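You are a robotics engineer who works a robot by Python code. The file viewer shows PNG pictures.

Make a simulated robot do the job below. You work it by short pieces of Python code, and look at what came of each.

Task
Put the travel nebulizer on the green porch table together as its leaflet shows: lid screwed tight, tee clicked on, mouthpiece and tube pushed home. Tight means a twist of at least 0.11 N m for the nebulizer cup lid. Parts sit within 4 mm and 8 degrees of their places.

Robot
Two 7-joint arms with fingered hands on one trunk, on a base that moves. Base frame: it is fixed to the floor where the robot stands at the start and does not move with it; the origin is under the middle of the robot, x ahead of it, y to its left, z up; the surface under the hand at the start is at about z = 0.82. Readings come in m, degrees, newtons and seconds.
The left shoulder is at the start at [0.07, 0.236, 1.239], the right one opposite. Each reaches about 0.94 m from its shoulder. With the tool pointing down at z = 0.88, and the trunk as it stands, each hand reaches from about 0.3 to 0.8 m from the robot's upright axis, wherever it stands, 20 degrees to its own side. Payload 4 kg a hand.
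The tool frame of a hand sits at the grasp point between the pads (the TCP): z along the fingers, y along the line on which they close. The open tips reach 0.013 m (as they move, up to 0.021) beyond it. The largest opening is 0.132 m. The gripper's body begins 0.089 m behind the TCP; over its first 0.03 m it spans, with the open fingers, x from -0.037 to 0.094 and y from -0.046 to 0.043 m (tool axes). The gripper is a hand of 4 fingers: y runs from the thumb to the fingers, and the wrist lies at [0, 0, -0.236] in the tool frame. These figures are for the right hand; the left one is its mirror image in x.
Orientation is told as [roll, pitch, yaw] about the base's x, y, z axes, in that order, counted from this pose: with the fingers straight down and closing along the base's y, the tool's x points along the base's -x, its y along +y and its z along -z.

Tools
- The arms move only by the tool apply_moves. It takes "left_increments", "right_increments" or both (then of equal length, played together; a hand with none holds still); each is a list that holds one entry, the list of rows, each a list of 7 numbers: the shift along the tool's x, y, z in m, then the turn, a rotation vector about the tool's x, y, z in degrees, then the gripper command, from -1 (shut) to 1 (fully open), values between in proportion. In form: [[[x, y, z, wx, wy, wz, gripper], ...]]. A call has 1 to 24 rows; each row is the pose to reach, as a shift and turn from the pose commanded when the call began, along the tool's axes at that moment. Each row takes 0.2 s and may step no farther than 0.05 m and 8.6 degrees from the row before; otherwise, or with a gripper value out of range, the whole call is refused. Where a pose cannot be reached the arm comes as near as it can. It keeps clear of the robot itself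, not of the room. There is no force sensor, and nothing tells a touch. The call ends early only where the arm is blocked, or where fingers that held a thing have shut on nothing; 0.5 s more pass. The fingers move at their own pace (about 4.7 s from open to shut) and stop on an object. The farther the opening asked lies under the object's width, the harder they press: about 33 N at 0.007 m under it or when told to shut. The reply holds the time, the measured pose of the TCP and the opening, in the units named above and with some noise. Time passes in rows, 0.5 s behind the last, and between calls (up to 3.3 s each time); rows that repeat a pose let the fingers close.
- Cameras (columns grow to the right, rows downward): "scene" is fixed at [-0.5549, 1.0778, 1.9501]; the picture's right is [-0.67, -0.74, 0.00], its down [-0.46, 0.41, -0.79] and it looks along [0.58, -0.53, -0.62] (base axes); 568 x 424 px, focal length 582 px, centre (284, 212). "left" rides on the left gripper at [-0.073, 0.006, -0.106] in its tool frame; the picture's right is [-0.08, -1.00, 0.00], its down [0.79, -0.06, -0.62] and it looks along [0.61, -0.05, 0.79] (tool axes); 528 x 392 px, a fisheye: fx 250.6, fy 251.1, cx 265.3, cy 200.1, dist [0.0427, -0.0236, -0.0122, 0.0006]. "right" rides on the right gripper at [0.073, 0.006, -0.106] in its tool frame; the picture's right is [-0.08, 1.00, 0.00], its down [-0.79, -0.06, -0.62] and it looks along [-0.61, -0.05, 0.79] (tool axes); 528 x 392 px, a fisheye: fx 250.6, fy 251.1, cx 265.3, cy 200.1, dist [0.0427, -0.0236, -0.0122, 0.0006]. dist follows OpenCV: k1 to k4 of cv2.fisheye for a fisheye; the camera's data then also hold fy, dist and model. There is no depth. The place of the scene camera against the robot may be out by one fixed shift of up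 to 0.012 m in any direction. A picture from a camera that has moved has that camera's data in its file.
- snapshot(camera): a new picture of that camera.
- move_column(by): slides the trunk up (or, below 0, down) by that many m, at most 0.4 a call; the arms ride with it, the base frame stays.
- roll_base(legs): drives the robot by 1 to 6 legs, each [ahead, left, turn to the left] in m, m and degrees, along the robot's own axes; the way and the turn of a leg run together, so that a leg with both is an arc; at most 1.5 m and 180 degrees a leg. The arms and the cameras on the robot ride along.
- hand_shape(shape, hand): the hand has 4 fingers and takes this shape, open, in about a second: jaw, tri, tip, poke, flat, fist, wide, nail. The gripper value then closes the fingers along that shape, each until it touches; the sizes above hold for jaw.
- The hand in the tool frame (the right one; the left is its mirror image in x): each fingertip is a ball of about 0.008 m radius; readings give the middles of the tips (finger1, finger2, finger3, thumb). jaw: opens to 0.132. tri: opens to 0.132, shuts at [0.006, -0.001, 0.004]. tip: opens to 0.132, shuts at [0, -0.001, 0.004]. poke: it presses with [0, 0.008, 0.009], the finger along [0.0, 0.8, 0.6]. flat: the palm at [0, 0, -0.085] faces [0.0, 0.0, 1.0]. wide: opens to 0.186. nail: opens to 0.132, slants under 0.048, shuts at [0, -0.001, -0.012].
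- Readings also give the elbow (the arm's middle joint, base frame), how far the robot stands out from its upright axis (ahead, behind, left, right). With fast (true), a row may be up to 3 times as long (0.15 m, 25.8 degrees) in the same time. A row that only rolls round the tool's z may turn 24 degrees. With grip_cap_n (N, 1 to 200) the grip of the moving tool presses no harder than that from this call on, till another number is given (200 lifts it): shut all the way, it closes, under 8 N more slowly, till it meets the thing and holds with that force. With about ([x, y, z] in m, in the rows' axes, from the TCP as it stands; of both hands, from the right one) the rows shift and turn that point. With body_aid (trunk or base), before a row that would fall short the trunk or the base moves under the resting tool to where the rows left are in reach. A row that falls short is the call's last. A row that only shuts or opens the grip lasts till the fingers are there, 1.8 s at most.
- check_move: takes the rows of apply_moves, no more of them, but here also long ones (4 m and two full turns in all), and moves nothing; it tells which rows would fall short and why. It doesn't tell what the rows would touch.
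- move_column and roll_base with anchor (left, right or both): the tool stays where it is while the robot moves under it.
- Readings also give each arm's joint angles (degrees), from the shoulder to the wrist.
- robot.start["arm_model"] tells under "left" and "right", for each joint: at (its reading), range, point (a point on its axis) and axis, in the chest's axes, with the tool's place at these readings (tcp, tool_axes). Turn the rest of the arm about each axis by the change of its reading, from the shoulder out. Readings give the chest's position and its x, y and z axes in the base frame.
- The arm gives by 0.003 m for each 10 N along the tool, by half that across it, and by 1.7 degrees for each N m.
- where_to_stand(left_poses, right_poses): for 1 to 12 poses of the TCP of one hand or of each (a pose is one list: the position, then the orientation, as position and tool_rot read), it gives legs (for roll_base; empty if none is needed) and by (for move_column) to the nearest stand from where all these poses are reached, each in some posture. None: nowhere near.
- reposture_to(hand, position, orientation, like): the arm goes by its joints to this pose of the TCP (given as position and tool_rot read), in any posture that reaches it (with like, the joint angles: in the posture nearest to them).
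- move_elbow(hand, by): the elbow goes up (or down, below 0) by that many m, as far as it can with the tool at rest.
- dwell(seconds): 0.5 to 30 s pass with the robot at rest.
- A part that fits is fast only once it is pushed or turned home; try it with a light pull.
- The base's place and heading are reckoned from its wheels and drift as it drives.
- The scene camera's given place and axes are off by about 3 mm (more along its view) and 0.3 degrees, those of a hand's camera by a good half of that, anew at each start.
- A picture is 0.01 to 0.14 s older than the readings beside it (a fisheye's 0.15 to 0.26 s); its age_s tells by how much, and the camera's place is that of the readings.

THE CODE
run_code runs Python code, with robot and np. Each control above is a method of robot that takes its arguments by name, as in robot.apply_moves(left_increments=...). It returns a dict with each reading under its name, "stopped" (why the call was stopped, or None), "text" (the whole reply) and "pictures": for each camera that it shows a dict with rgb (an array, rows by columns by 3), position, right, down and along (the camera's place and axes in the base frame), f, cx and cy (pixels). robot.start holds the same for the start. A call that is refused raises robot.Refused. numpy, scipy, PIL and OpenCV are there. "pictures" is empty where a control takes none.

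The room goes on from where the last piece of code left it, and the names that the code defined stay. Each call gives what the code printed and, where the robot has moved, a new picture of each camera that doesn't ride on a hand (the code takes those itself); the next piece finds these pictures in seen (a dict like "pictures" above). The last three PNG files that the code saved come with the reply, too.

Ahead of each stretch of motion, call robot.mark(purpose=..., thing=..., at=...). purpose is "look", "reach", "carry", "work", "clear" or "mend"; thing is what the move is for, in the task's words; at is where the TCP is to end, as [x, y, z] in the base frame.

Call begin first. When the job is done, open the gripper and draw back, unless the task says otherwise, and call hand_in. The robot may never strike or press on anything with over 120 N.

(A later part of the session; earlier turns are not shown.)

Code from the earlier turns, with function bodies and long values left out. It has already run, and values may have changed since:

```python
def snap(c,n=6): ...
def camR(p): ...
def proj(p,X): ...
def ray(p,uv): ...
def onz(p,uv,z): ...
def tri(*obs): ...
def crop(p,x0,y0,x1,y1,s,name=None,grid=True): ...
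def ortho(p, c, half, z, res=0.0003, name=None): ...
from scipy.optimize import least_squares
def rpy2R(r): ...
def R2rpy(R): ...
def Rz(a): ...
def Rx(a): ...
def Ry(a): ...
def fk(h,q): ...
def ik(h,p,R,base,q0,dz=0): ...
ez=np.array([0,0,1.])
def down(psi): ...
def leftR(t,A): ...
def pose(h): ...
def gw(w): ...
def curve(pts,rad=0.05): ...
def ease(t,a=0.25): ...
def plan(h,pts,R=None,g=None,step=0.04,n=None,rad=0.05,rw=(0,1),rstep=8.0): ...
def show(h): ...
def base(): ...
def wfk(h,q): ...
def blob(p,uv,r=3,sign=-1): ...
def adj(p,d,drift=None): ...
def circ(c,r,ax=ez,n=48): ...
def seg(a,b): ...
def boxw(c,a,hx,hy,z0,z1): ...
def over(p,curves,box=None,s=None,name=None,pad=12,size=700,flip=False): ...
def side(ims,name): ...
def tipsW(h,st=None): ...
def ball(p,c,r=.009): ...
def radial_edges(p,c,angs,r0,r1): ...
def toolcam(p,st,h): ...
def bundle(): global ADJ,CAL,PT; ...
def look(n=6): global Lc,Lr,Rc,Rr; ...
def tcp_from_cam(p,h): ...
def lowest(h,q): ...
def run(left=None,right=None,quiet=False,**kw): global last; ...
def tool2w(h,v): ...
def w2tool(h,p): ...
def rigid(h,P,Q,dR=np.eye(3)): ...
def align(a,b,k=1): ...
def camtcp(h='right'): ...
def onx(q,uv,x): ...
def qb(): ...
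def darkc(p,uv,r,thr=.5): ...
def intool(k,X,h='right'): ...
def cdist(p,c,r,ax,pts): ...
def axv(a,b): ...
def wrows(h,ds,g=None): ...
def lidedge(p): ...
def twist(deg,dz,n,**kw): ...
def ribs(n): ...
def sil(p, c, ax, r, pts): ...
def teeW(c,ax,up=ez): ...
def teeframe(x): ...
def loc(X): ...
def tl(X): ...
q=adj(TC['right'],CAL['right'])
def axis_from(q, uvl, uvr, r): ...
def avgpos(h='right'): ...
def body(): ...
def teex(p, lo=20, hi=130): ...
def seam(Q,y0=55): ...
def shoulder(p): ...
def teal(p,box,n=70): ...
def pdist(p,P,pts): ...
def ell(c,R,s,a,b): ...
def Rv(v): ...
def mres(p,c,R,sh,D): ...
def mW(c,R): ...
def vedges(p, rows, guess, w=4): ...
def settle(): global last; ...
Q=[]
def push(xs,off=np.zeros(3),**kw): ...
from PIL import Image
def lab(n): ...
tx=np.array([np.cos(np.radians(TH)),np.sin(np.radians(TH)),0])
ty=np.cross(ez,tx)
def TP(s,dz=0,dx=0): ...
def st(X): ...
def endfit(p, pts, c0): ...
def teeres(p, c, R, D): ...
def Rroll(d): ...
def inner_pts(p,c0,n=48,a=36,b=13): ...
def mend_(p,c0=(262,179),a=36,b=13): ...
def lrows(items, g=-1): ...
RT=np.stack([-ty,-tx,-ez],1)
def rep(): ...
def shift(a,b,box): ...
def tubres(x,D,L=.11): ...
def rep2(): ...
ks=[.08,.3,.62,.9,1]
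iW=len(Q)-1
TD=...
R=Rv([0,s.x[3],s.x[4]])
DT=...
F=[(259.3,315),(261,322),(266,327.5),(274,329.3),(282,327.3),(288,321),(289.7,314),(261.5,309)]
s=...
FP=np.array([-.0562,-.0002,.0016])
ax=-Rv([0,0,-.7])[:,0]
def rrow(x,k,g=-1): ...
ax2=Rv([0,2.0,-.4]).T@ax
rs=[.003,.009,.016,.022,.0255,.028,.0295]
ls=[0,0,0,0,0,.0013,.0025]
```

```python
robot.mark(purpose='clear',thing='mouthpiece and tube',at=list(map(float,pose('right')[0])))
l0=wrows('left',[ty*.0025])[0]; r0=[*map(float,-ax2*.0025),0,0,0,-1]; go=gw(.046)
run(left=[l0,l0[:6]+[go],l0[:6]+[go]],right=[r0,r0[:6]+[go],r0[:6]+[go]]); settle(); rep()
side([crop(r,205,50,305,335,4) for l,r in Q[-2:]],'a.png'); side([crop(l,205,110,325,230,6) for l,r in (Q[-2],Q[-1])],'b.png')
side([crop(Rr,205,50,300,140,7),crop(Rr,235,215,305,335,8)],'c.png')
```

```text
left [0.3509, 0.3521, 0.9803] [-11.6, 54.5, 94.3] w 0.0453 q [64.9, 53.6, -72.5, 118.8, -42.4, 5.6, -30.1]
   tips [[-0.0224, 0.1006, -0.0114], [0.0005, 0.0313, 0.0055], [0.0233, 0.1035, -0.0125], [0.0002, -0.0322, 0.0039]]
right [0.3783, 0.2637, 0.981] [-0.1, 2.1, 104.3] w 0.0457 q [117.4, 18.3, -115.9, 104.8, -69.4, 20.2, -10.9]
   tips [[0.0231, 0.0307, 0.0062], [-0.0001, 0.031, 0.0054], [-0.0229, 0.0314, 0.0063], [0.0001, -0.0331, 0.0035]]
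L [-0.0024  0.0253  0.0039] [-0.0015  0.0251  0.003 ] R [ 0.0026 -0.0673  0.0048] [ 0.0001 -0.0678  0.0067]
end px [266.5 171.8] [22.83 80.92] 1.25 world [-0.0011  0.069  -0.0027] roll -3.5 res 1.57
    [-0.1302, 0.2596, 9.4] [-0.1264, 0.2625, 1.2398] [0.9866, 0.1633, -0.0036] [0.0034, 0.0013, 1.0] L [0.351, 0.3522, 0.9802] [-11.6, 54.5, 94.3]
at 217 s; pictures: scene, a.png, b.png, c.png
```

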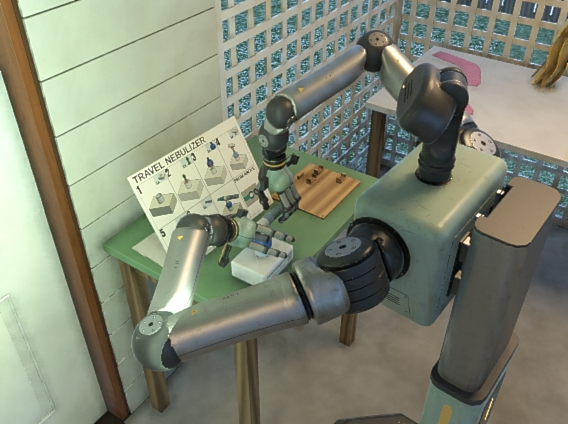

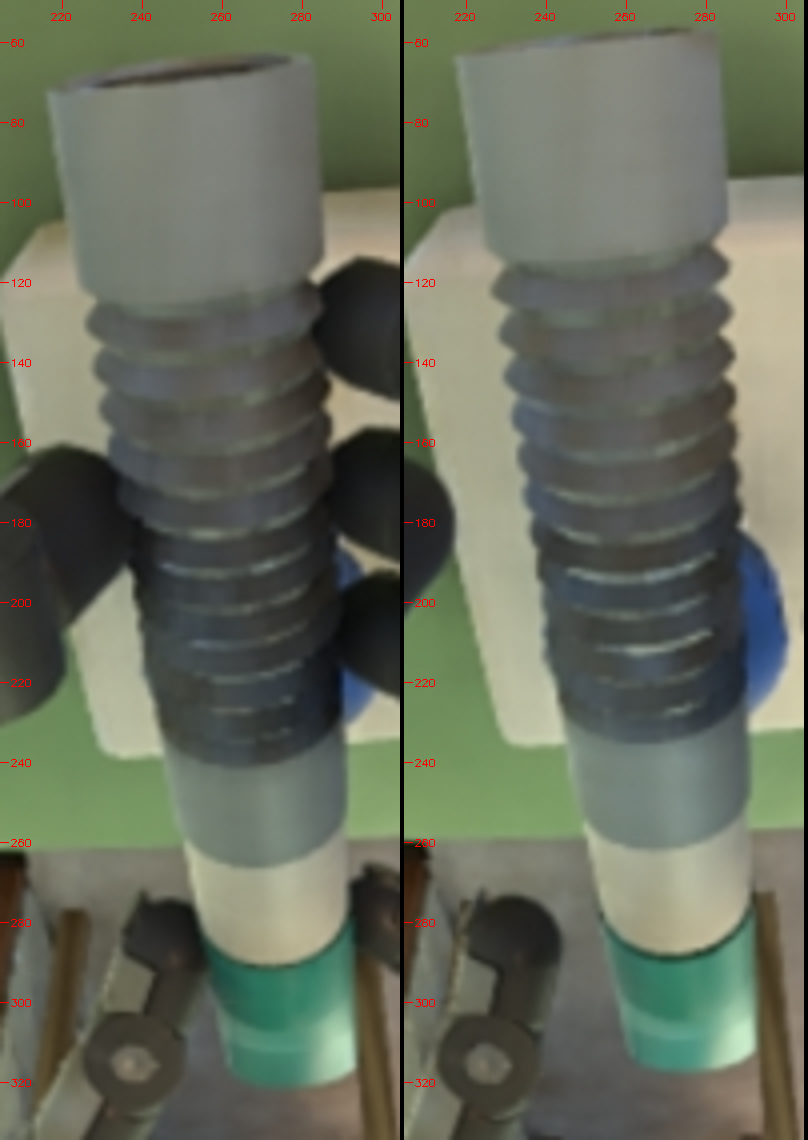

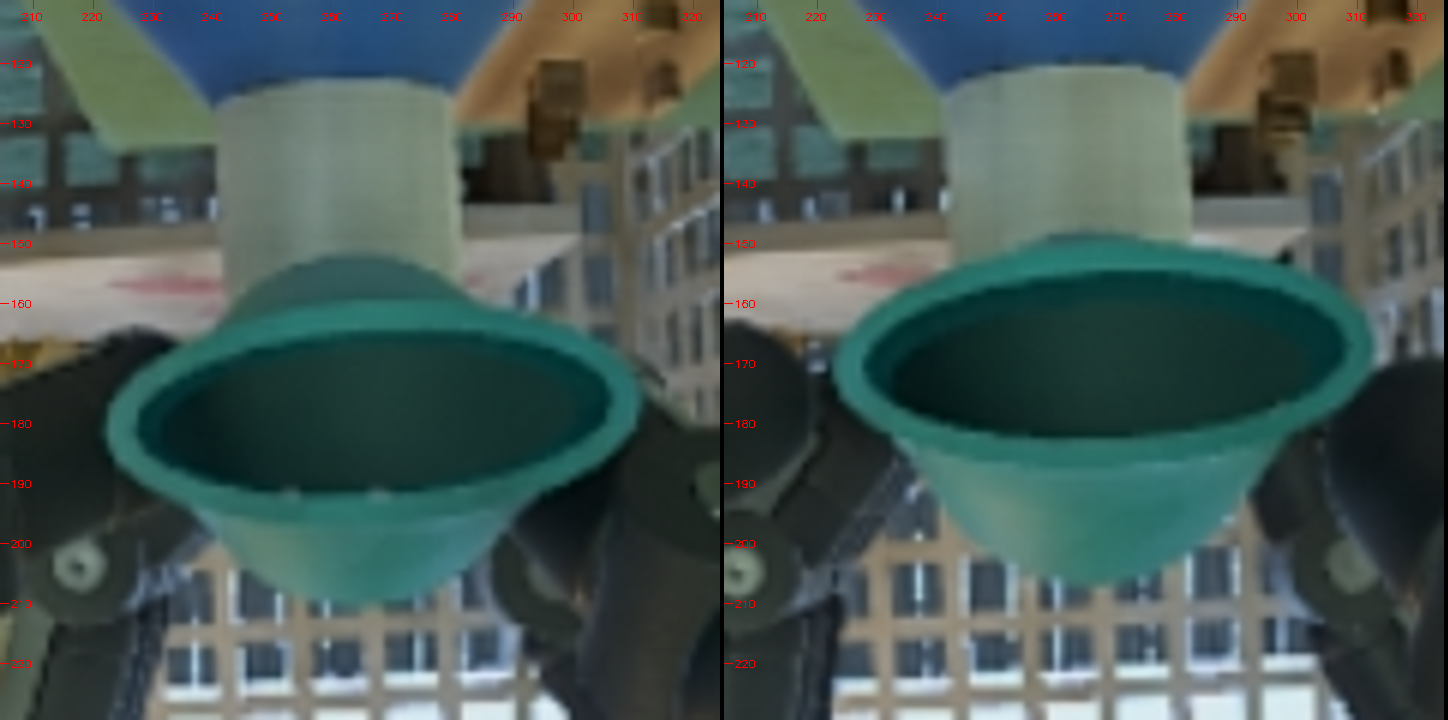

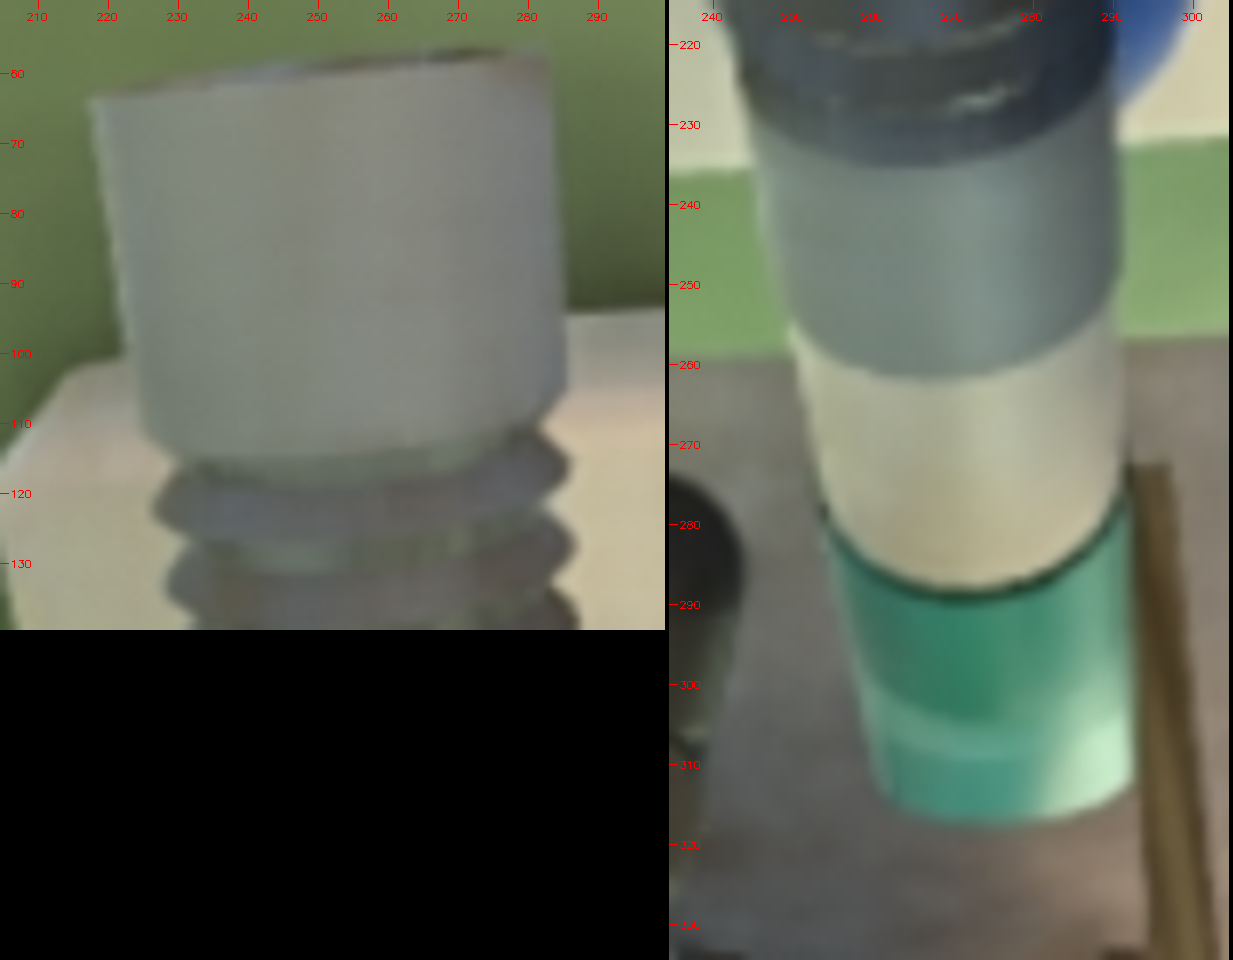

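```python
mend_(Lc,(268,169),40,14)
TD=dict(side=[(217.8,67),(221,88),(224.2,108),(283,62),(284.4,82),(285.8,102),(245,233),(247.8,247),(290.8,228),(291.5,243)],near=[(230,62.8),(245,61),(260,59.5),(273,58.3),(240,59.3),(255,57.8),(270,56.5)],far=[(251,254),(256,258.7),(262,261.2),(268,262),(275,261),(282,258.2),(288,253.5)])
s=least_squares(lambda x:tubres(x,TD,.1095),[0,0,.004,0,0],x_scale=[.001]*3+[1,1]); R=Rv([0,s.x[3],s.x[4]]); print(s.x.round(4),np.abs(s.fun).mean().round(2),'face',(s.x[:3]-R[:,0]*.1095/2).round(4))
pr,Ra=pose('right'); pr=avgpos()
for k in (-.5,0,.5): print(st(pr+Ra@(s.x[:3]+R[:,0]*.1095*k)))
print('pitch',np.degrees(np.arcsin((Ra@R[:,0])[2])))
S=snap('scene',12); crop(S,225,180,310,265,12,'a.png')
```

```text
end px [268.26 168.76] [27.81 80.83] -2.83 world [-0.0003  0.0756 -0.0028] roll -0.3 res 0.34
[ 0.0015 -0.0002  0.0064 -3.0406 -0.7335] 0.39 face [-0.0532  0.0005  0.0035]
[ 0.0007 -0.0145  0.0003]
[ 0.0016 -0.0693 -0.0006]
[ 0.0025 -0.124  -0.0015]
pitch -0.9394152937495374
at 217 s; pictures: a.png
```

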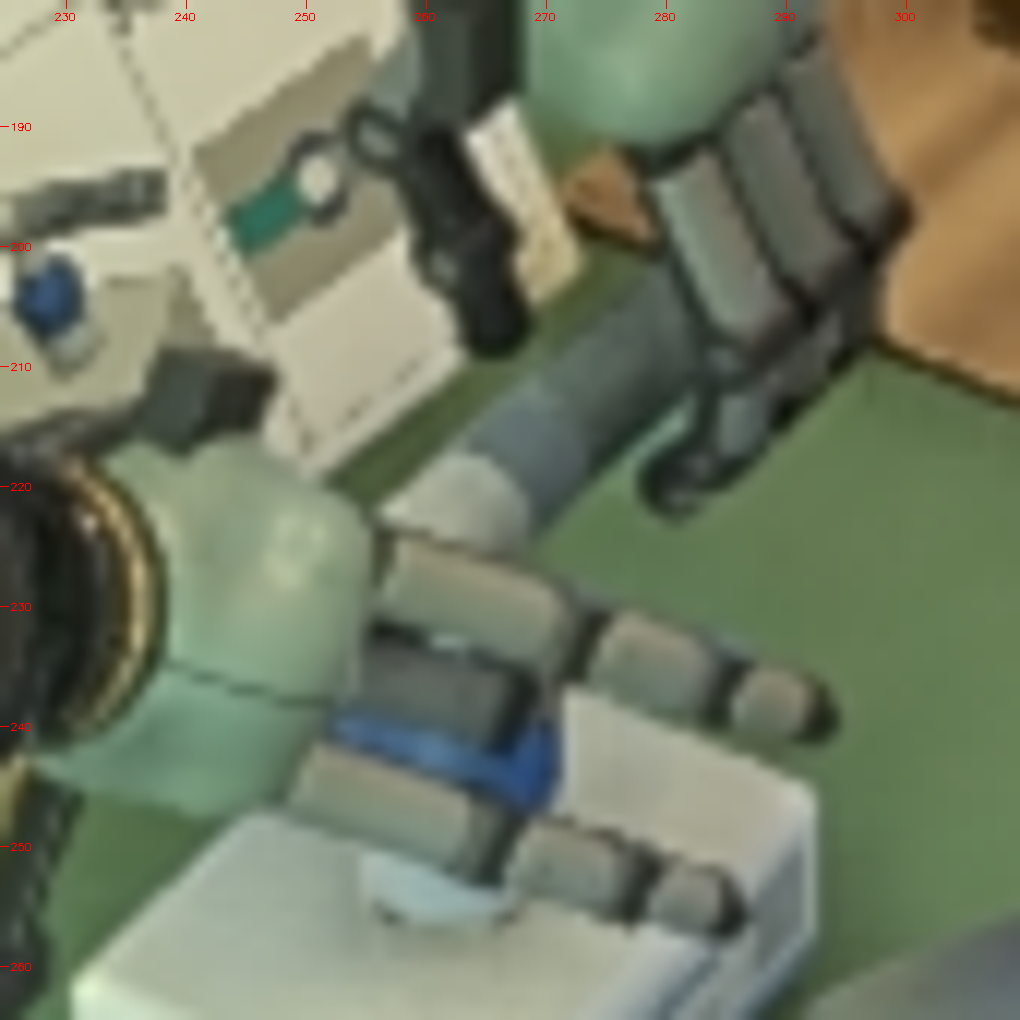

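```python
pl,Rl=pose('left'); pr,Ra=pose('right')
tl_=pl+ty*.11+ez*.06; tr_=pr+ez*.10-ty*.045
robot.mark(purpose='clear',thing='travel nebulizer',at=list(map(float,tr_)))
run(left=plan('left',[tl_],None,gw(.08),n=8),right=plan('right',[tr_],None,gw(.08),n=8)); look()
S=snap('scene',12); crop(S,215,170,325,295,8,'a.png')
Image.fromarray(Rr['rgb']).resize((1056,784),Image.LANCZOS).save('r.png')
Image.fromarray(np.rot90(Lr['rgb'],2)).resize((1056,784),Image.LANCZOS).save('l.png')
```

```text
left [0.3262, 0.4599, 1.0383] [-11.6, 54.5, 94.3] w 0.0784 q [68.2, 70.7, -66.5, 121.8, -46.6, 22.1, -31.0]
   tips [[-0.0232, 0.102, -0.0118], [0.0005, 0.0464, 0.0049], [0.0233, 0.1035, -0.0125], [-0.0005, -0.0502, 0.0037]]
right [0.3905, 0.2195, 1.0797] [-0.1, 2.1, 104.3] w 0.0777 q [130.9, 23.6, -118.1, 104.9, -73.0, 32.3, -18.5]
   tips [[0.0224, 0.0469, 0.0054], [0.0002, 0.047, 0.0049], [-0.0229, 0.0484, 0.0051], [0.0004, -0.0492, 0.004]]
at 219 s; pictures: scene, a.png, r.png, l.png
```

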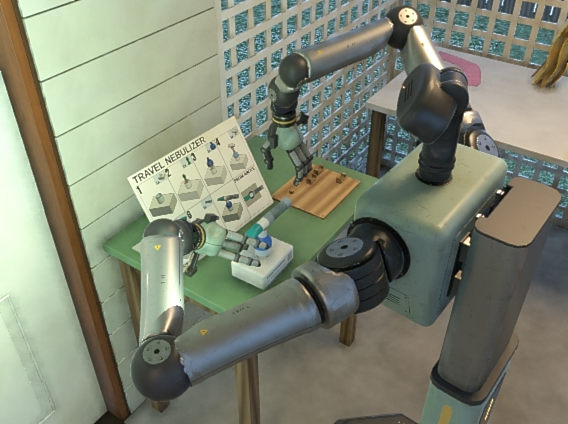

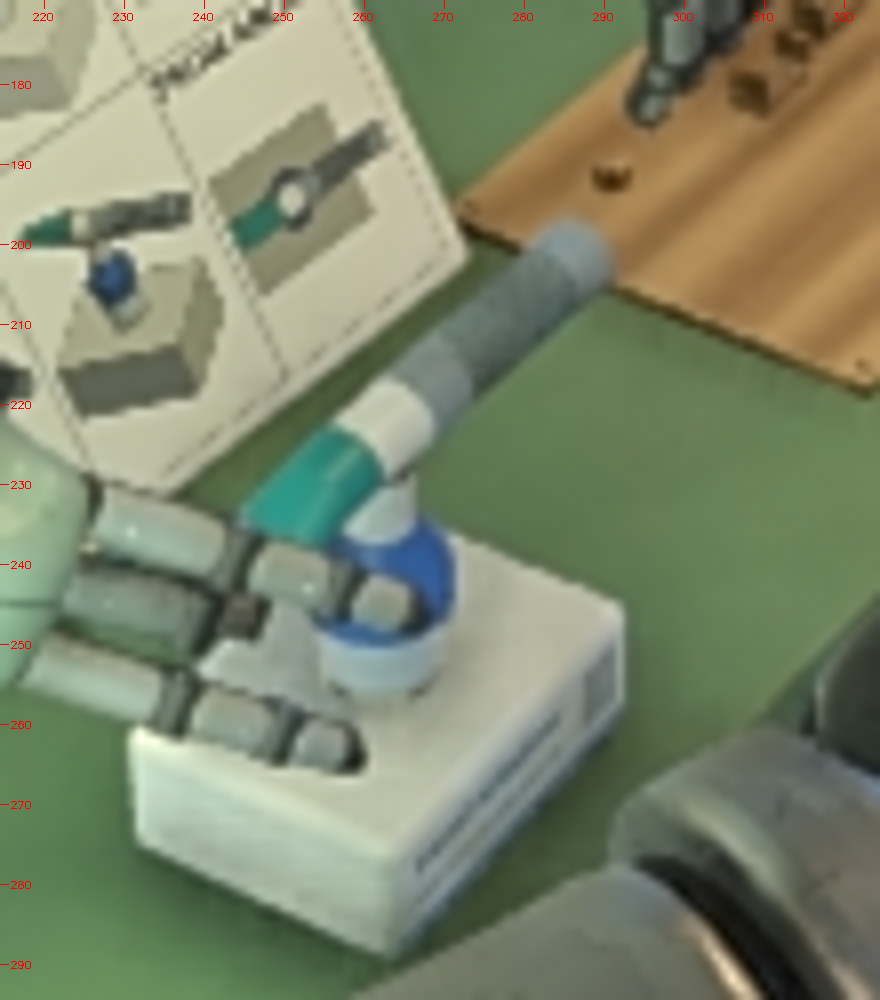

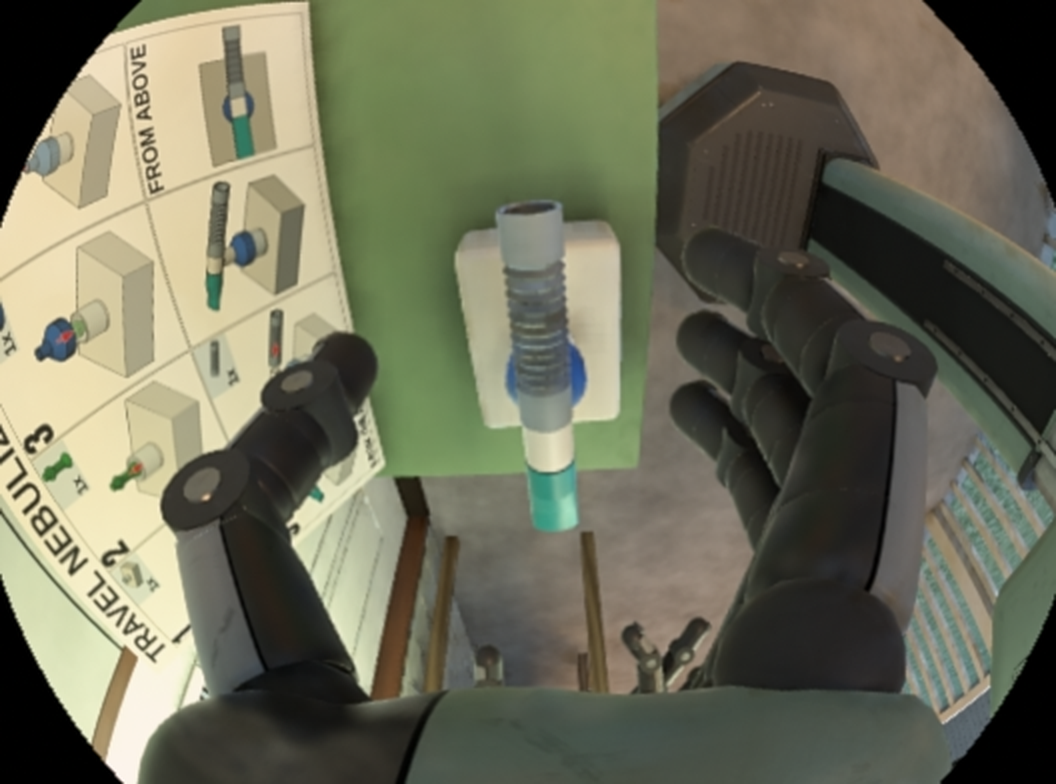

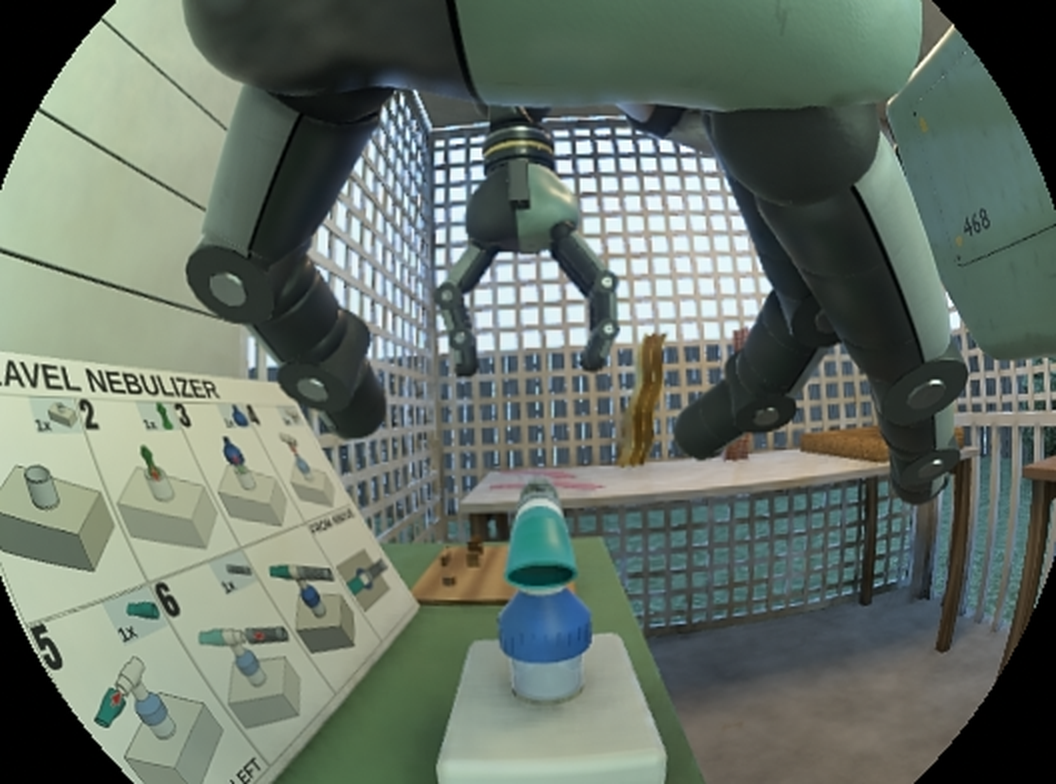

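```python
La_,Ra_=snap('left',10),snap('right',10)
last=robot.dwell(seconds=3)
Lb_,Rb_=snap('left',10),snap('right',10)
print('R tube end',shift(Ra_,Rb_,(242,94,288,110)),'R mouth end',shift(Ra_,Rb_,(260,250,290,270)),'R box',shift(Ra_,Rb_,(295,105,318,128)),shift(Ra_,Rb_,(298,198,316,216)))
print('L mouth',shift(La_,Lb_,(238,95,277,116)),'L lid',shift(La_,Lb_,(228,50,282,85)))
side([crop(p,235,90,305,275,5) for p in (Ra_,Rb_)],'a.png')
```

```text
R tube end [-0.16  1.24] R mouth end [-0.15  0.38] R box [-0.27  0.41] [-0.05  0.44]
L mouth [-0.08 -0.02] L lid [-0.04 -0.04]
at 222 s; pictures: scene, a.png
```

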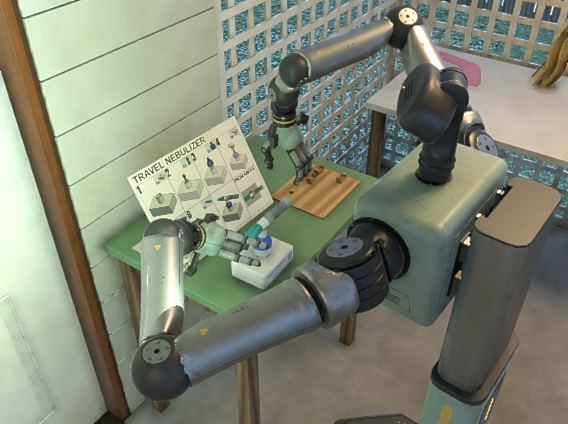

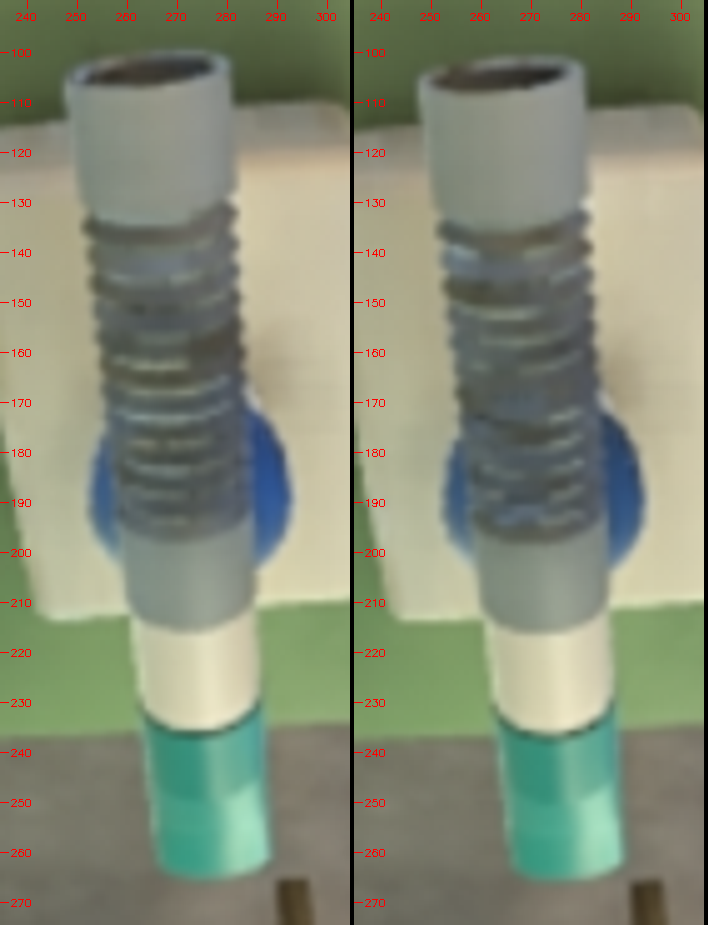

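Request:
hand_in()

```text
Handed in.
```

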